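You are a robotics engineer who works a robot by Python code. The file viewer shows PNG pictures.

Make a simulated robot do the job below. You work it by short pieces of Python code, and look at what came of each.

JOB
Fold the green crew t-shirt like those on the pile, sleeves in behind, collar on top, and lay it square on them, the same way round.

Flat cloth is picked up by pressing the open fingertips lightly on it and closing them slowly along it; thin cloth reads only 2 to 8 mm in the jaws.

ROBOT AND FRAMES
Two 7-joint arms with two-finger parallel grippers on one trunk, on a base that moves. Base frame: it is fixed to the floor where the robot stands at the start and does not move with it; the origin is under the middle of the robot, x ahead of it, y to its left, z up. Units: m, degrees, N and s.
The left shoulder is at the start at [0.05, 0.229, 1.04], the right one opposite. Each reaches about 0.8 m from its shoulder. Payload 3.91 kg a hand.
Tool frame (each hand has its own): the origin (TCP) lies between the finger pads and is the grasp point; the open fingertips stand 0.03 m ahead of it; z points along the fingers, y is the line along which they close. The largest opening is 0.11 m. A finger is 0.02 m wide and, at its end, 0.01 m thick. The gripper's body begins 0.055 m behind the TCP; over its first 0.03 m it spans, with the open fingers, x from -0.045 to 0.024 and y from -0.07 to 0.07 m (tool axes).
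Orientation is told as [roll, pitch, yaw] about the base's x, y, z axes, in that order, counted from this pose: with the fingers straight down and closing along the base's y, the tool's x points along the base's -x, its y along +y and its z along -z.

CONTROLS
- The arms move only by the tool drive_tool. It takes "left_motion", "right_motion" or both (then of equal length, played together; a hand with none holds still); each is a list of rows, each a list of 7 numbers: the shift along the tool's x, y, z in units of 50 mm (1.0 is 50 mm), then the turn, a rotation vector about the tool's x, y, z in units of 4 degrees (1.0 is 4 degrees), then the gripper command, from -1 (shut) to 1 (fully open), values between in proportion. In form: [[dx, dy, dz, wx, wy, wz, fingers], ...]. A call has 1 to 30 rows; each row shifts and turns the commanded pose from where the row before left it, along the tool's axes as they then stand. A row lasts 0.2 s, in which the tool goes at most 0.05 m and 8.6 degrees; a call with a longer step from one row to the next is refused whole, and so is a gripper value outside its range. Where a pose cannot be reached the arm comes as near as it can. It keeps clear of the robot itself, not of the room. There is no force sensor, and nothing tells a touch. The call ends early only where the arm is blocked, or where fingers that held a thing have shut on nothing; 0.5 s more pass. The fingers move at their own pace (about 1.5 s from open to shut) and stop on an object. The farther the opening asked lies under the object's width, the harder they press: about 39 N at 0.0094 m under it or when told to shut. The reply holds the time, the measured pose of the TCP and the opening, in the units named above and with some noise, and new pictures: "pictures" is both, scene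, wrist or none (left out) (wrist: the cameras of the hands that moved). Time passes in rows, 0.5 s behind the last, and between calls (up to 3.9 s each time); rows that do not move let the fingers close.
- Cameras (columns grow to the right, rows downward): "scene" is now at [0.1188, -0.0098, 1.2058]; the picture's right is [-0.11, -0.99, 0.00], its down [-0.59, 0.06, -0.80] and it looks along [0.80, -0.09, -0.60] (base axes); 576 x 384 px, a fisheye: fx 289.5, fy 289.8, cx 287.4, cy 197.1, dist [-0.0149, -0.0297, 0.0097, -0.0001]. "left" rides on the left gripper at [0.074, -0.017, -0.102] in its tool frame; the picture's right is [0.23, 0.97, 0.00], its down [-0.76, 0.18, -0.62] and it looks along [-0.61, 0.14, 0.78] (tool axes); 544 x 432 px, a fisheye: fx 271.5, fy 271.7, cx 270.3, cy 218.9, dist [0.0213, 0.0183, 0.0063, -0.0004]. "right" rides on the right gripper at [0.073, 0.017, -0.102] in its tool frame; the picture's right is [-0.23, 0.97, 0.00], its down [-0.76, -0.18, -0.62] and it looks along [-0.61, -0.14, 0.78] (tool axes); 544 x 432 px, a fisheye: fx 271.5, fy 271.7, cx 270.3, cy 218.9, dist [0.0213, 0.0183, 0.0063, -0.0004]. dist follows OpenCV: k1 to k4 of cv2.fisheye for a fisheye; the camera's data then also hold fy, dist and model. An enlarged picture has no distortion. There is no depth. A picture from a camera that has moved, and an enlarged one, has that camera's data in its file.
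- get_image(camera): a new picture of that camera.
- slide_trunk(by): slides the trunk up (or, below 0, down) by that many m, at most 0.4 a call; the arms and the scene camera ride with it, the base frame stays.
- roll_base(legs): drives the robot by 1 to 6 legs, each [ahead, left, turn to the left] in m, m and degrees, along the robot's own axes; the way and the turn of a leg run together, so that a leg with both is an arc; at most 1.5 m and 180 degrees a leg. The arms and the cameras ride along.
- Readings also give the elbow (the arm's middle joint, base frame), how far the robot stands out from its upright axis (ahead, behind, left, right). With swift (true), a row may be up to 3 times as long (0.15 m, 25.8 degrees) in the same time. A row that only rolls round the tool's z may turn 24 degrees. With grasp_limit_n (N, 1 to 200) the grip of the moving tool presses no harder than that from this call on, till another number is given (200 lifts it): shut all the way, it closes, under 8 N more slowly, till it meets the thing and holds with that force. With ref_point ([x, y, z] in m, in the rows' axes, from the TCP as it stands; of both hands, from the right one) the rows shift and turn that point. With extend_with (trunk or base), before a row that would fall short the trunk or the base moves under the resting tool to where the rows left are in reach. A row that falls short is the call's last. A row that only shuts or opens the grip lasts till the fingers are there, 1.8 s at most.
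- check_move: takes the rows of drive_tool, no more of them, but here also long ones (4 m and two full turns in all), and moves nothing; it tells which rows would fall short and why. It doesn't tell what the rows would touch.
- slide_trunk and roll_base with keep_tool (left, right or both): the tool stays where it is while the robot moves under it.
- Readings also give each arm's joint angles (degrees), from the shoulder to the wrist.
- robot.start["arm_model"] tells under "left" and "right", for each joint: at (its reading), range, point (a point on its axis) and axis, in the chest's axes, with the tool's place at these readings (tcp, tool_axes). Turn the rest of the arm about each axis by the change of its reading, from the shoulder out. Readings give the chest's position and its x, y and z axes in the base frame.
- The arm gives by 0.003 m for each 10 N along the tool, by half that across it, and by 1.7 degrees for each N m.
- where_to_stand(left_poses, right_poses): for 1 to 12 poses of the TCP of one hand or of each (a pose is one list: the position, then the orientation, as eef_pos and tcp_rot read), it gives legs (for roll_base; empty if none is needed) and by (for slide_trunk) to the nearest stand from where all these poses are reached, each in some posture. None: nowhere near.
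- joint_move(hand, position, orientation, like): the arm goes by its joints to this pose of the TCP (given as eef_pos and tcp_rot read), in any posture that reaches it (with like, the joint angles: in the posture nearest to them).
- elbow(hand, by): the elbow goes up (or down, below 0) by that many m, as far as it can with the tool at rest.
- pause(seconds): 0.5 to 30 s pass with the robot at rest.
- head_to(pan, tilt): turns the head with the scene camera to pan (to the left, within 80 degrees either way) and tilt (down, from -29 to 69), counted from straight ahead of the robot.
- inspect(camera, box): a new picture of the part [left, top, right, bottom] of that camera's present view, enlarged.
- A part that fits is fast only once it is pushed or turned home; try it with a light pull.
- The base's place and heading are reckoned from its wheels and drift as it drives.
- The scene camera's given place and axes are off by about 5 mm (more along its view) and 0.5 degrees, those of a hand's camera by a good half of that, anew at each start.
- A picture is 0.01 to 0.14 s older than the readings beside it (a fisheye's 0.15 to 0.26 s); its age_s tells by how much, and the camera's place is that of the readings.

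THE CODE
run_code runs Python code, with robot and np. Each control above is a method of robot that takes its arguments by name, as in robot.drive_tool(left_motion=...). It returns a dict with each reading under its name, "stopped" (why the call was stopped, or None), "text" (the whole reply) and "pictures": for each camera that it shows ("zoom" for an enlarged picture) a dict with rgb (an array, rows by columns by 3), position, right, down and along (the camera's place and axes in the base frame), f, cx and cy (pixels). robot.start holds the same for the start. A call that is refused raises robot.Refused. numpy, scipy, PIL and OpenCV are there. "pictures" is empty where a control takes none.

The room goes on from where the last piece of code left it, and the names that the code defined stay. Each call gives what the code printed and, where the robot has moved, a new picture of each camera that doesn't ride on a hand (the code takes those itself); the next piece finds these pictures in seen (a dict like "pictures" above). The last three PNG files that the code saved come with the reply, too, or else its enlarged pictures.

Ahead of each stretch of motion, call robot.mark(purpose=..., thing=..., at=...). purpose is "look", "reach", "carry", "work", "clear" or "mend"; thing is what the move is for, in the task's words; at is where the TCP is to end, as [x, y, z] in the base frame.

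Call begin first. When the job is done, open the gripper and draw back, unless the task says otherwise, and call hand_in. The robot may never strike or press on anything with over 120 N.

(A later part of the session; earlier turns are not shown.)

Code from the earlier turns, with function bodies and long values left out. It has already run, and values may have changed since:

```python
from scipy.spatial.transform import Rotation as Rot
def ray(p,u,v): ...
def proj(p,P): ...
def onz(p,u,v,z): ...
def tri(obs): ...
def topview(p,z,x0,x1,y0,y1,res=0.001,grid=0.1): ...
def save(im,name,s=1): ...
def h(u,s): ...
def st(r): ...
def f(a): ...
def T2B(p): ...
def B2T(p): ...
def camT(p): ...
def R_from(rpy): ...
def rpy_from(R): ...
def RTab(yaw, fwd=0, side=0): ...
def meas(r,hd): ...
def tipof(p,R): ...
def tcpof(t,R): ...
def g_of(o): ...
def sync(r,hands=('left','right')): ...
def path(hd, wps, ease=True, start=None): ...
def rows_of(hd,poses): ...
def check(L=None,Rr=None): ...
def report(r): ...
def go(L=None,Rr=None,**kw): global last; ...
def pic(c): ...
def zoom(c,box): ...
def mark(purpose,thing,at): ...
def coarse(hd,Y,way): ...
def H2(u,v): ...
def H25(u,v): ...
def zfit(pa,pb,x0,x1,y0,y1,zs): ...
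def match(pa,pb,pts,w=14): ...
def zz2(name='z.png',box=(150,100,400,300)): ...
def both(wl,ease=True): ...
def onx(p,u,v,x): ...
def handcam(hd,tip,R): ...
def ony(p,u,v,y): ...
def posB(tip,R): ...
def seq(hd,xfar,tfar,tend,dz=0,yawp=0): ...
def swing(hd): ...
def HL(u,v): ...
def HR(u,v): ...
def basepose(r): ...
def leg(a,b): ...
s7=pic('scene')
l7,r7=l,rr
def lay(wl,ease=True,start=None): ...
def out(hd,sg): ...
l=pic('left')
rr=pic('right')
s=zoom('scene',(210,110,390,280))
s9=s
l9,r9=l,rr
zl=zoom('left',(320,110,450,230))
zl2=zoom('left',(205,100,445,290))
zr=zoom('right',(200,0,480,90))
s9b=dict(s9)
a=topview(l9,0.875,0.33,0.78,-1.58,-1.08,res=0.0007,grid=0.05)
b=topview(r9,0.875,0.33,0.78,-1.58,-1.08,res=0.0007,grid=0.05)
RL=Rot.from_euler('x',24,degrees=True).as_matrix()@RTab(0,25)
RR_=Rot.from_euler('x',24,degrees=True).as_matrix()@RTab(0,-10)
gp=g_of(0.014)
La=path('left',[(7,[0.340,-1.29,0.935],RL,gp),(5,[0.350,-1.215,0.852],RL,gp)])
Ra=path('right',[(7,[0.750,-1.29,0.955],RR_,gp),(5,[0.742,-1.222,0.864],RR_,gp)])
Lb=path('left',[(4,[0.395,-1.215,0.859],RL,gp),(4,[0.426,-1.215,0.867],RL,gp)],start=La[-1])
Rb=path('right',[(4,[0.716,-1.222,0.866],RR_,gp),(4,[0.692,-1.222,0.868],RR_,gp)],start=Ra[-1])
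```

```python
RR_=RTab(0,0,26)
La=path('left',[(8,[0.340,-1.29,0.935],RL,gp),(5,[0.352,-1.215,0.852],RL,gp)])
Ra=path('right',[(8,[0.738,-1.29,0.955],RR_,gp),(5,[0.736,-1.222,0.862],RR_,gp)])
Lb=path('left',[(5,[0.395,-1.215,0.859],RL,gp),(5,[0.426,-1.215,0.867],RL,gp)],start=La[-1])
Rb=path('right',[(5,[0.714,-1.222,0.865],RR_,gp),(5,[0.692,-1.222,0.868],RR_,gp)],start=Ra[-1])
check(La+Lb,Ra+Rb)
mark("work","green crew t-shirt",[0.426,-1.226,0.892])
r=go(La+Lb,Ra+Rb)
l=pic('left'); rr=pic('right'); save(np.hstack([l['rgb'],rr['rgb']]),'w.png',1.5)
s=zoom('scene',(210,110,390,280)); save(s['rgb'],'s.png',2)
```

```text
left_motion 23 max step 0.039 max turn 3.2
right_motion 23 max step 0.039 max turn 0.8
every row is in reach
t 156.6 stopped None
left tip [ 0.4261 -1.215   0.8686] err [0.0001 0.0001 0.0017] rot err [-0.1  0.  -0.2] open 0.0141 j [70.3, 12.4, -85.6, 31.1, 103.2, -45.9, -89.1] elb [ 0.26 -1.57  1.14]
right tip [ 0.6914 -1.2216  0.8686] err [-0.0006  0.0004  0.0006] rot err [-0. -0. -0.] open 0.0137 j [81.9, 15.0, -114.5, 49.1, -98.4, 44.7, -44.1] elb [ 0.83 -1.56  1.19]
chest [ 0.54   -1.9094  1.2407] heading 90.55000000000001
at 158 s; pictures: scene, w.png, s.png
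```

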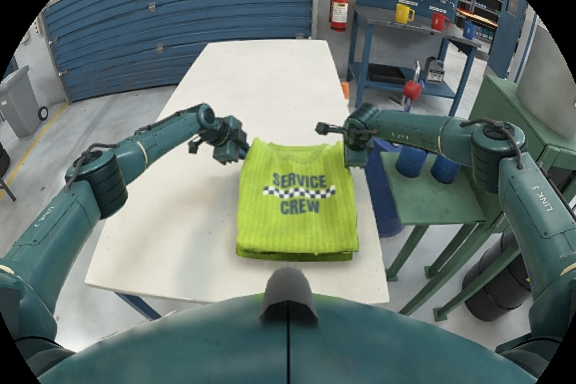

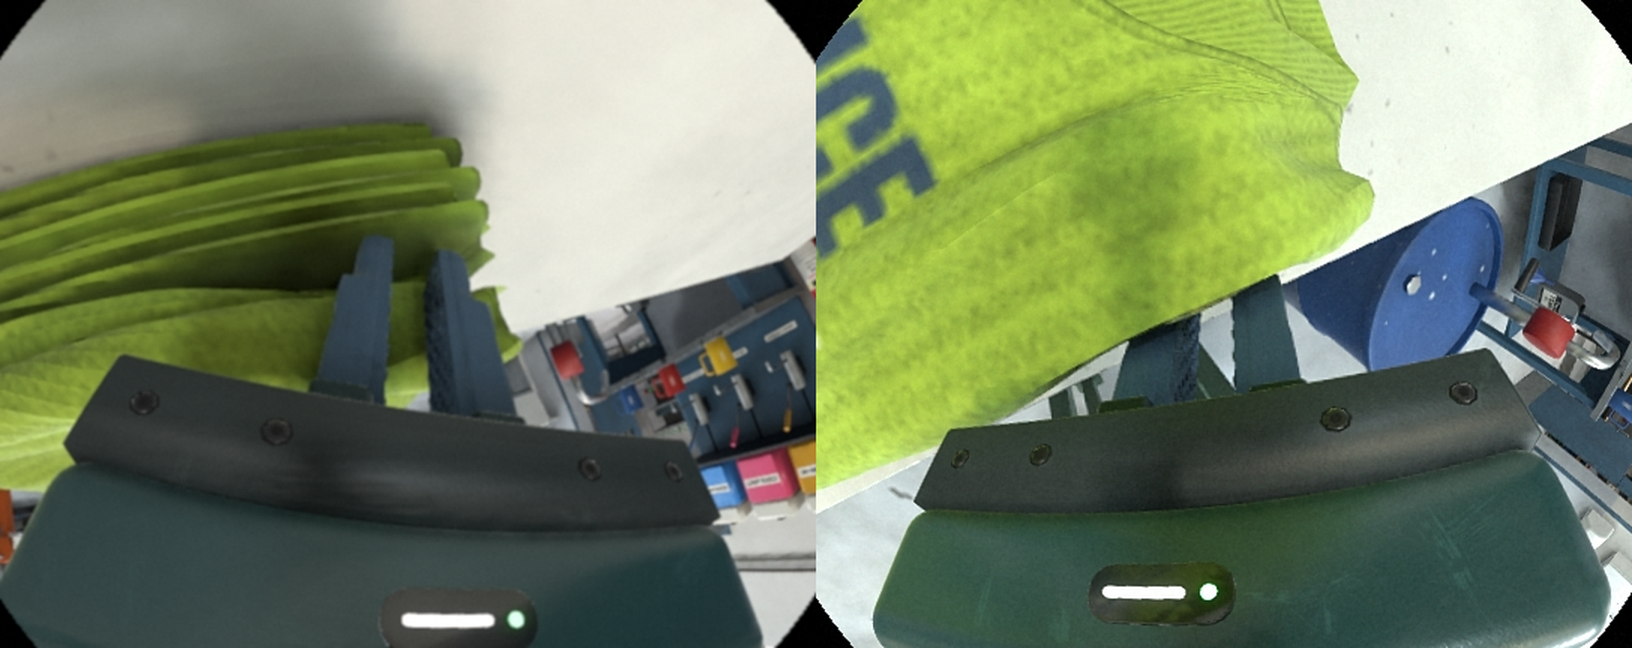

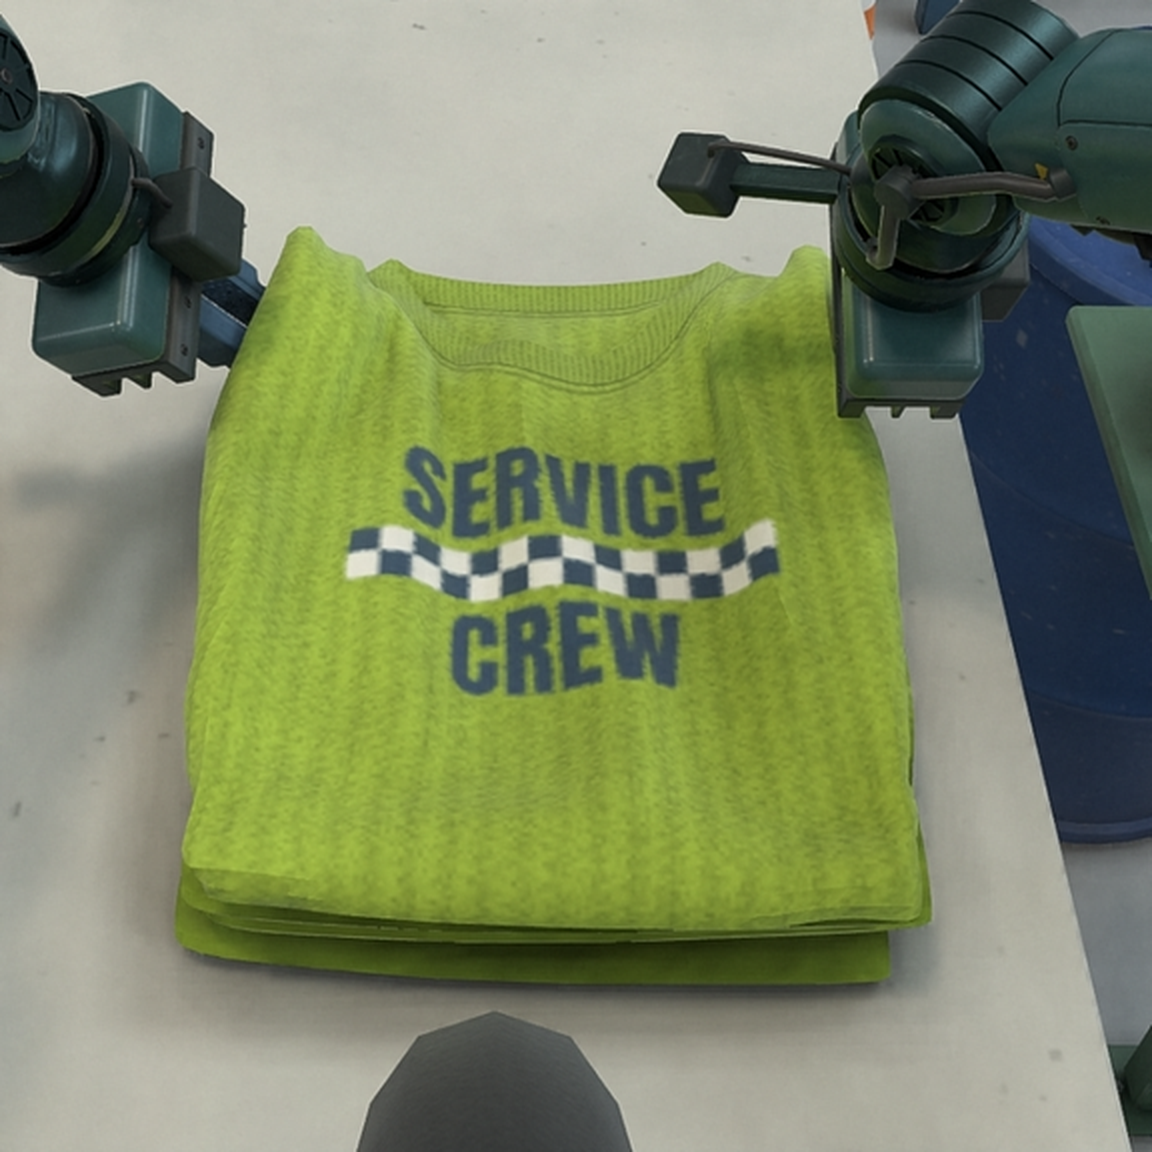

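```python
mark("clear","green crew t-shirt",[0.33,-1.42,1.03])
Lp=path('left',[(5,[0.385,-1.215,0.864],RL,gp),(3,[0.350,-1.218,0.872],RL,gp),(7,[0.335,-1.34,0.99],RTab(0,12,22),g_of(0.06))])
Rp=path('right',[(5,[0.718,-1.222,0.868],RR_,gp),(3,[0.736,-1.225,0.878],RR_,gp),(7,[0.742,-1.36,1.02],RTab(0,0,22),g_of(0.06))])
check(Lp,Rp)
r=go(Lp,Rp)
l=pic('left'); rr=pic('right'); save(np.hstack([l['rgb'],rr['rgb']]),'w.png',1.5)
s=zoom('scene',(210,110,390,280)); save(s['rgb'],'s.png',2)
save(topview(s,0.868,0.3,0.8,-1.65,-1.0,res=0.0007,grid=0.05),'t.png')
```

```text
left_motion 15 max step 0.038 max turn 1.9
right_motion 15 max step 0.044 max turn 0.6
every row is in reach
t 162.0 stopped None
left tip [ 0.335  -1.3396  0.9904] err [-0.      0.0003  0.0004] rot err [ 0.1 -0.2  0.1] open 0.06 j [88.4, 48.1, -97.0, 94.4, 80.3, -57.9, -43.7] elb [ 0.09 -1.64  1.23]
right tip [ 0.7418 -1.3596  1.0201] err [-0.0002  0.0005  0.0001] rot err [-0.1 -0.2  0.1] open 0.0604 j [108.2, 43.4, -117.2, 102.0, -100.0, 61.9, -27.7] elb [ 0.97 -1.63  1.31]
chest [ 0.54   -1.9085  1.241 ] heading 90.55000000000001
at 162 s; pictures: scene, w.png, s.png, t.png
```

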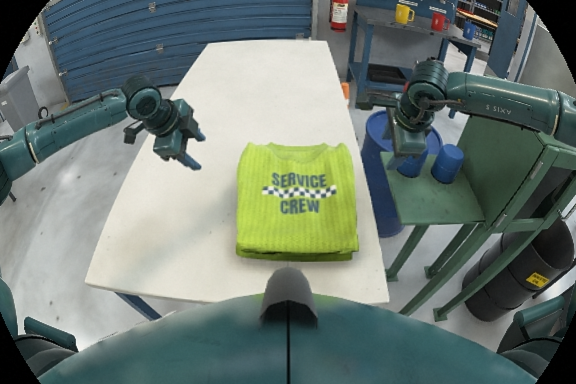

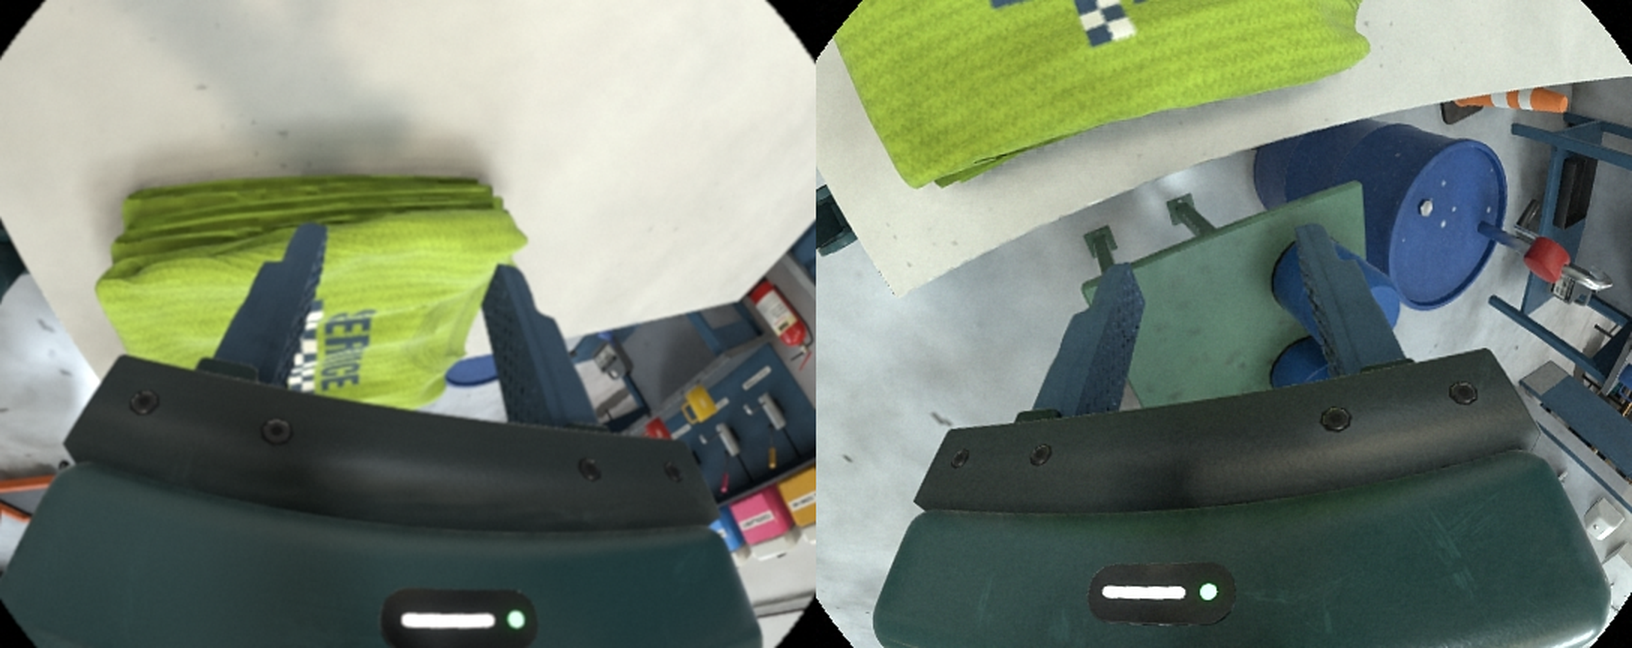

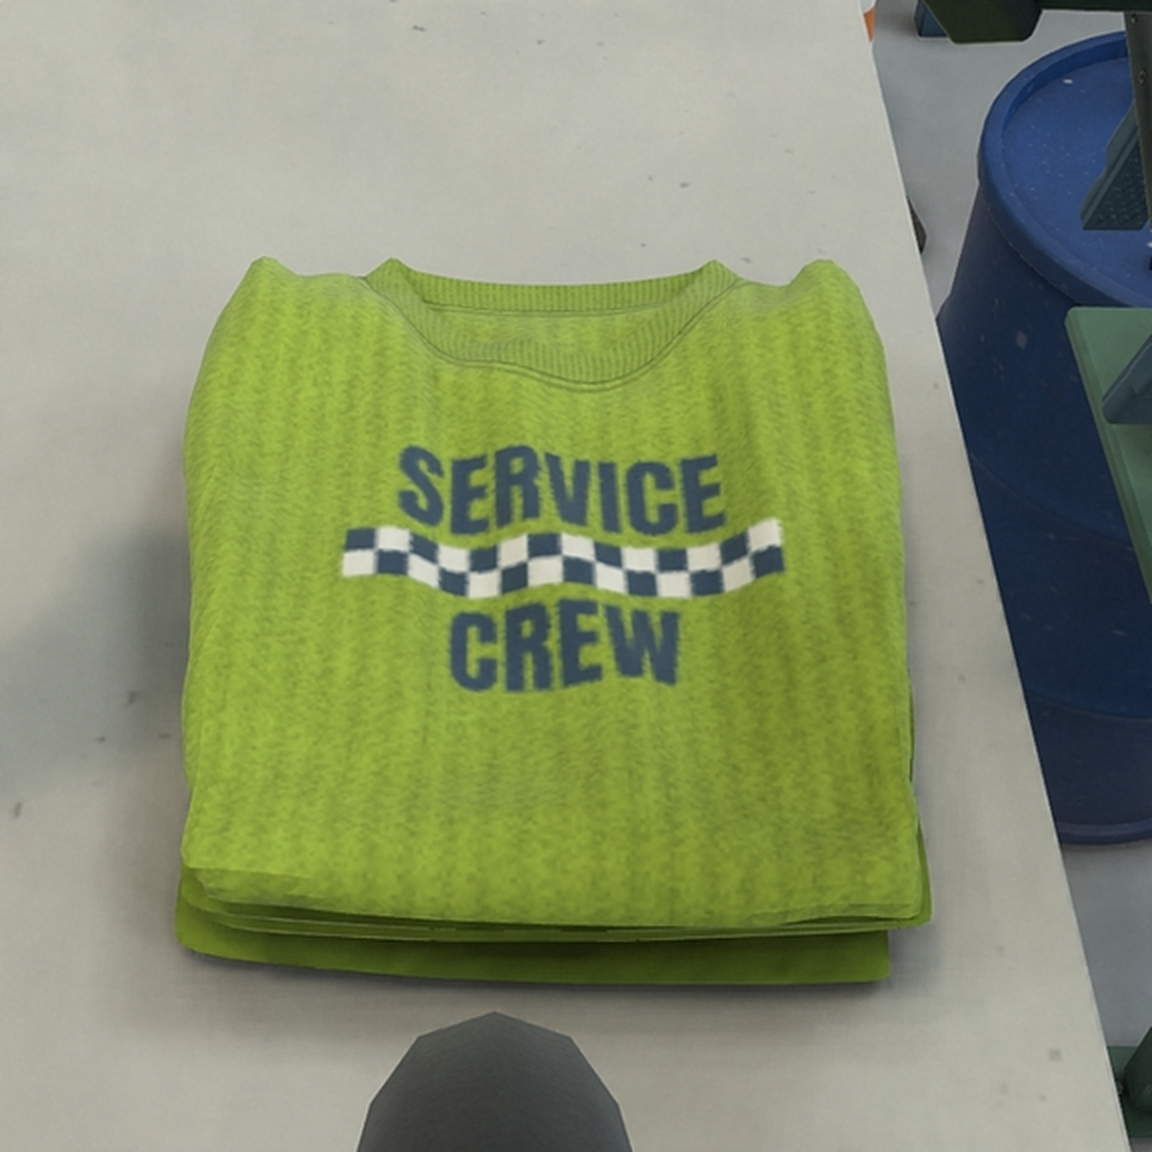

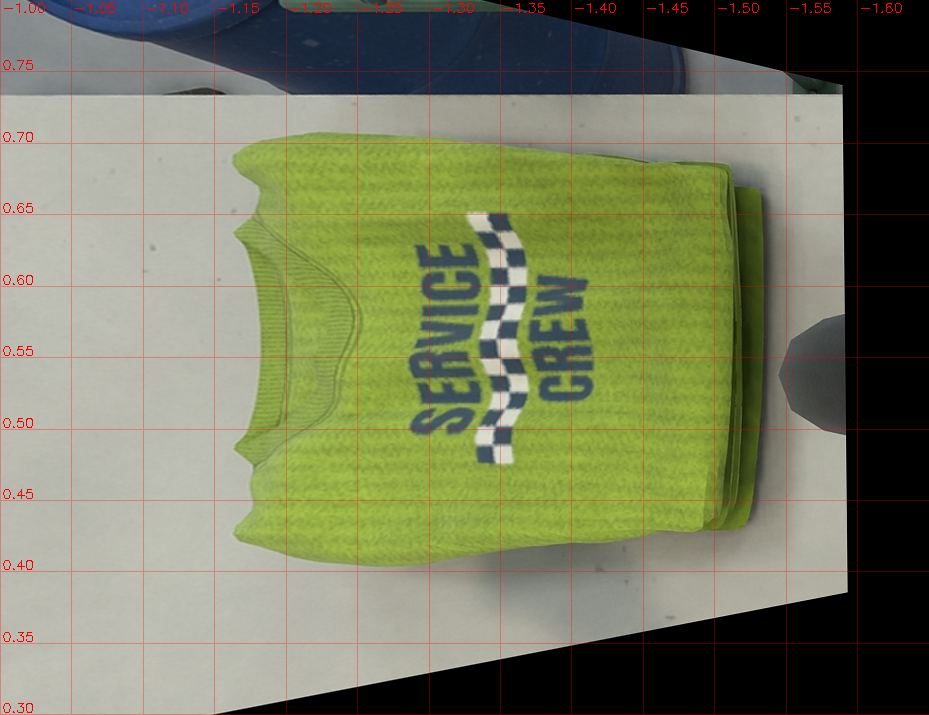

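```python
sb=dict(s); sb['position']=s['position']+[-0.003,0,0.011]
print('shoulder tip L',tri([(sb,*H2(262,258)),(l,*HL(527,240))]))
print('shoulder tip R',tri([(sb,*H2(824,260)),(rr,*HR(1369,46))]))
print('band R',tri([(sb,*H2(784,570)),(rr,*HR(1093,46))]))
zl=zoom('left',(200,100,380,280)); save(zl['rgb'],'zl.png',2)
zl2=zoom('left',(50,90,370,280)); save(zl2['rgb'],'zl2.png',2)
s_=pic('scene'); save(np.hstack([s7['rgb'][100:300,300:540],s_['rgb'][100:300,300:540]]),'cmp.png',3)
```

```text
shoulder tip L (array([ 0.42303478, -1.16388013,  0.87914994]), [array([ 0.1, -0.5]), array([-0.2, -0.2])])
shoulder tip R (array([ 0.6835914 , -1.16771242,  0.8837273 ]), [array([-0.9, -0.9]), array([-0.6,  0.8])])
band R (array([ 0.64520902, -1.36502681,  0.89164518]), [array([-0.1, -0.1]), array([-0. ,  0.1])])
at 162 s; pictures: zl.png, zl2.png, cmp.png
```

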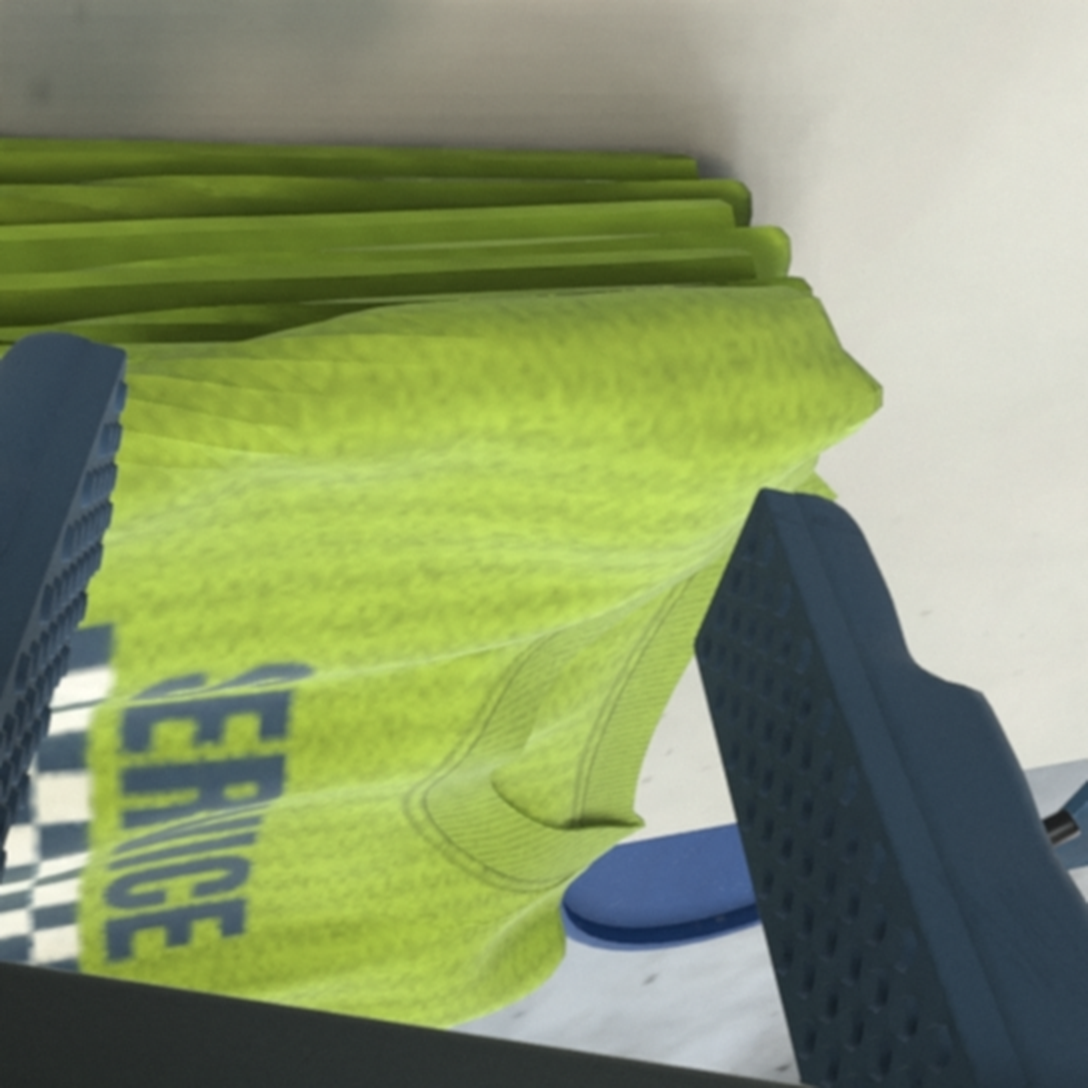

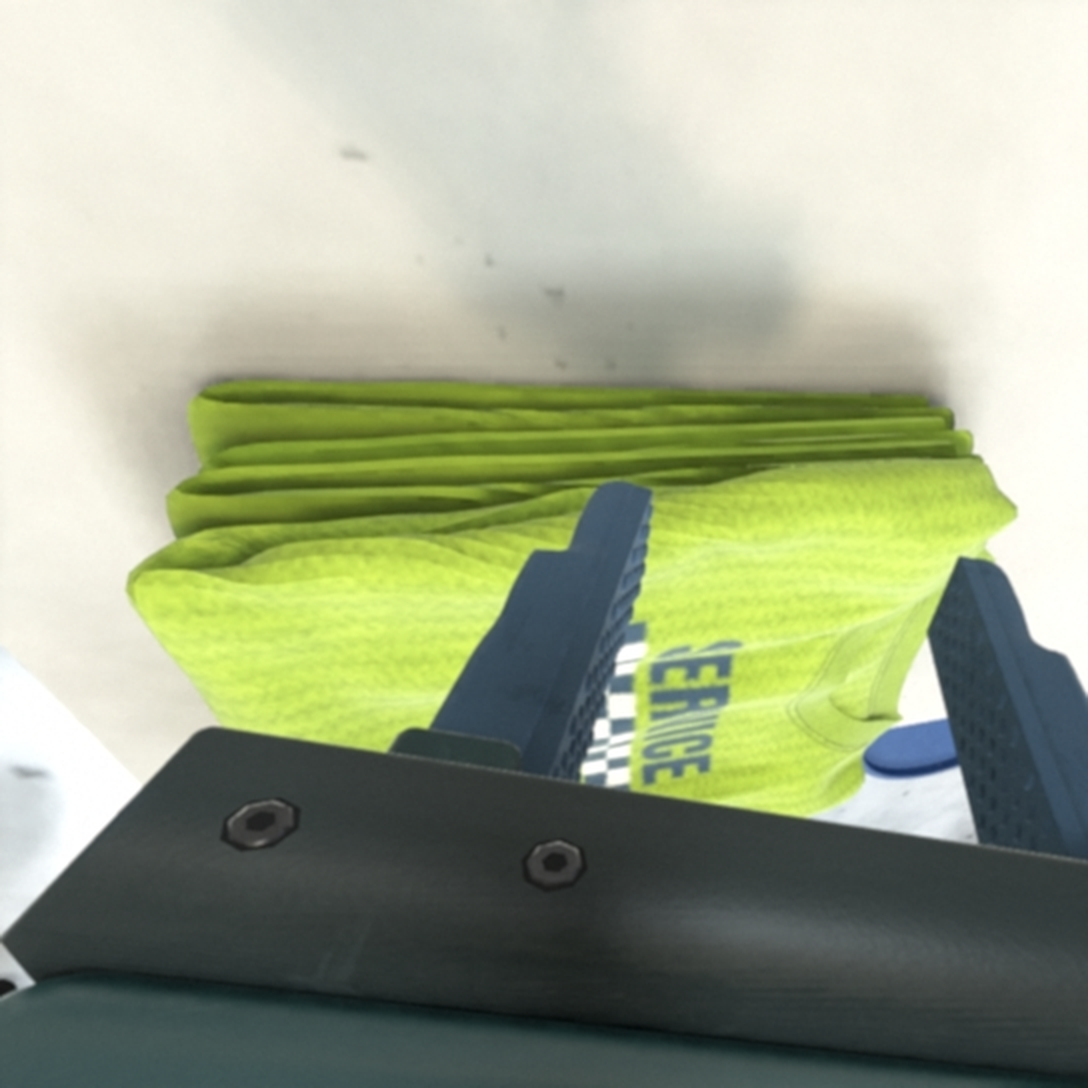

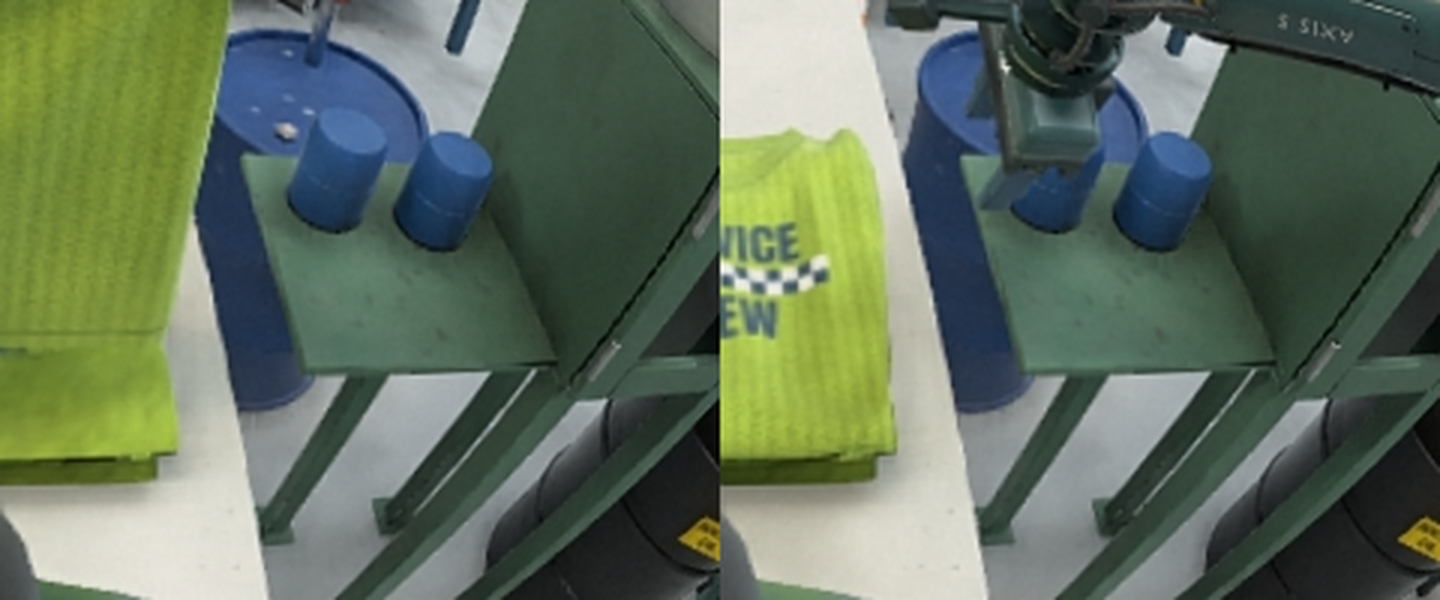

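```python
mark("clear","green crew t-shirt",[0.33,-1.52,1.11])
Lp=path('left',[(7,[0.33,-1.51,1.08],RTab(0,0,10),1.0)])
Rp=path('right',[(7,[0.74,-1.51,1.09],RTab(0,0,10),1.0)])
check(Lp,Rp)
r=go(Lp,Rp)
s=zoom('scene',(200,100,400,290)); save(s['rgb'],'s.png',2)
```

```text
left_motion 7 max step 0.027 max turn 2.4
right_motion 7 max step 0.023 max turn 1.7
every row is in reach
t 164.0 stopped None
left tip [ 0.3295 -1.5097  1.0805] err [-0.0005  0.0003  0.0005] rot err [ 0.1 -0.1  0.2] open 0.1098 j [105.3, 56.5, -95.9, 124.7, 91.5, -86.9, -22.5] elb [ 0.06 -1.68  1.29]
right tip [ 0.7397 -1.5091  1.0895] err [-0.0004  0.001  -0.0004] rot err [-0.1 -0.1  0.1] open 0.1098 j [121.9, 54.0, -112.9, 125.0, -82.3, 79.0, -21.8] elb [ 1.01 -1.68  1.34]
chest [ 0.5399 -1.9085  1.2412] heading 90.55000000000001
at 164 s; pictures: scene, s.png
```

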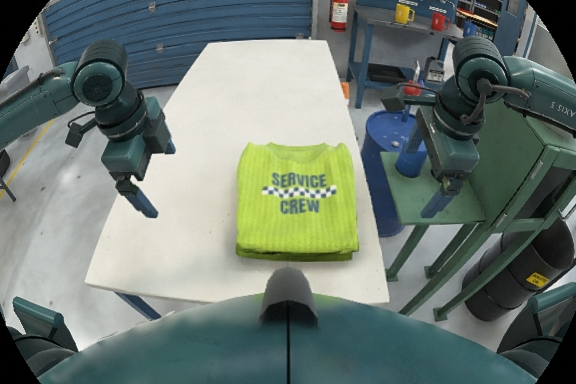

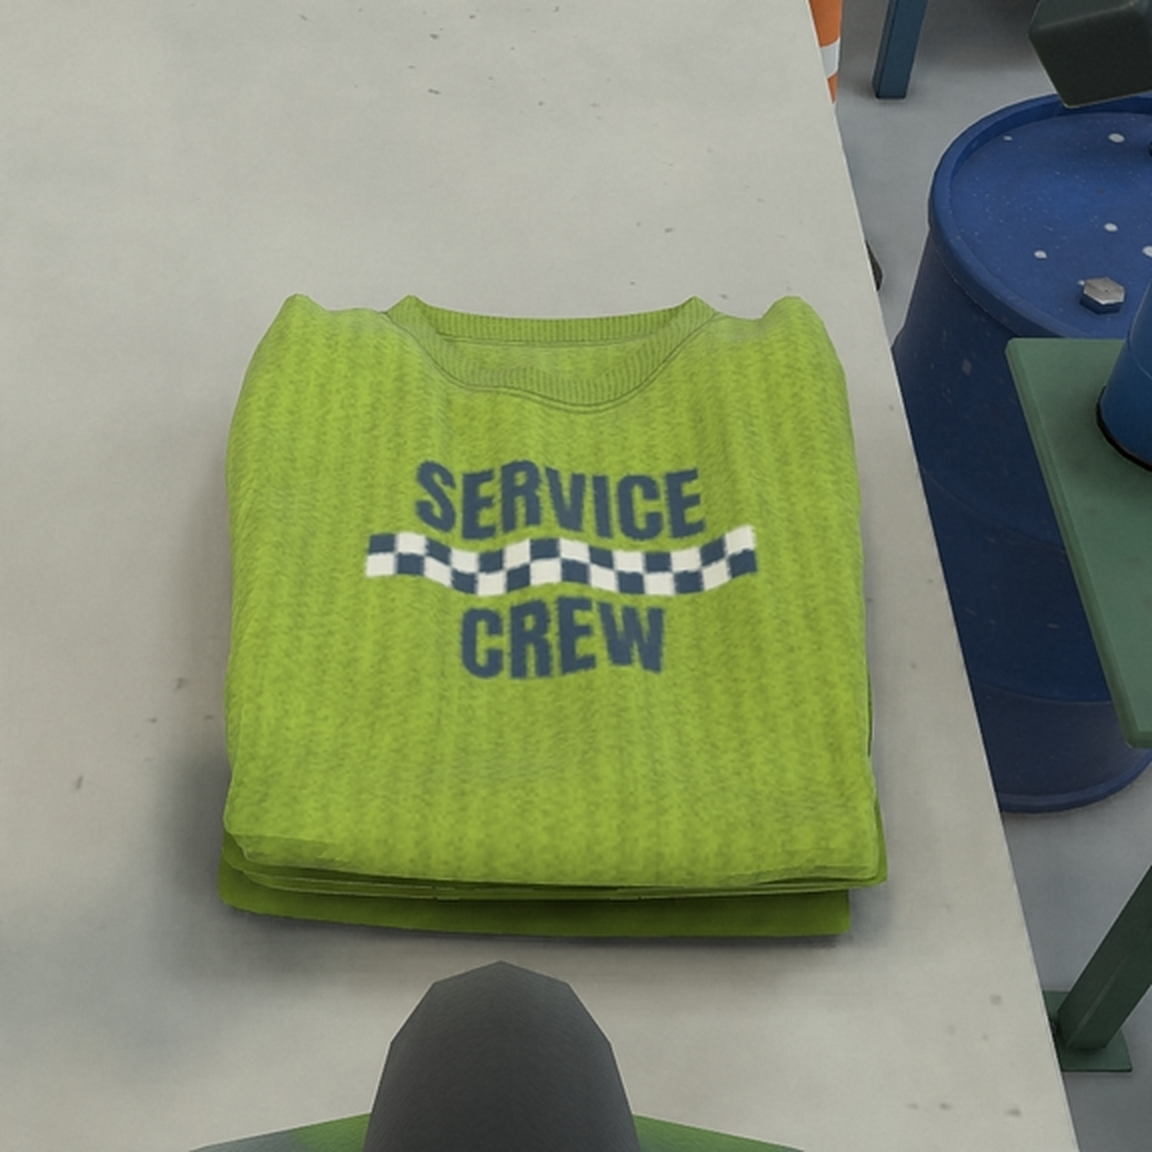

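Request:
hand_in()

```text
Handed in.
```

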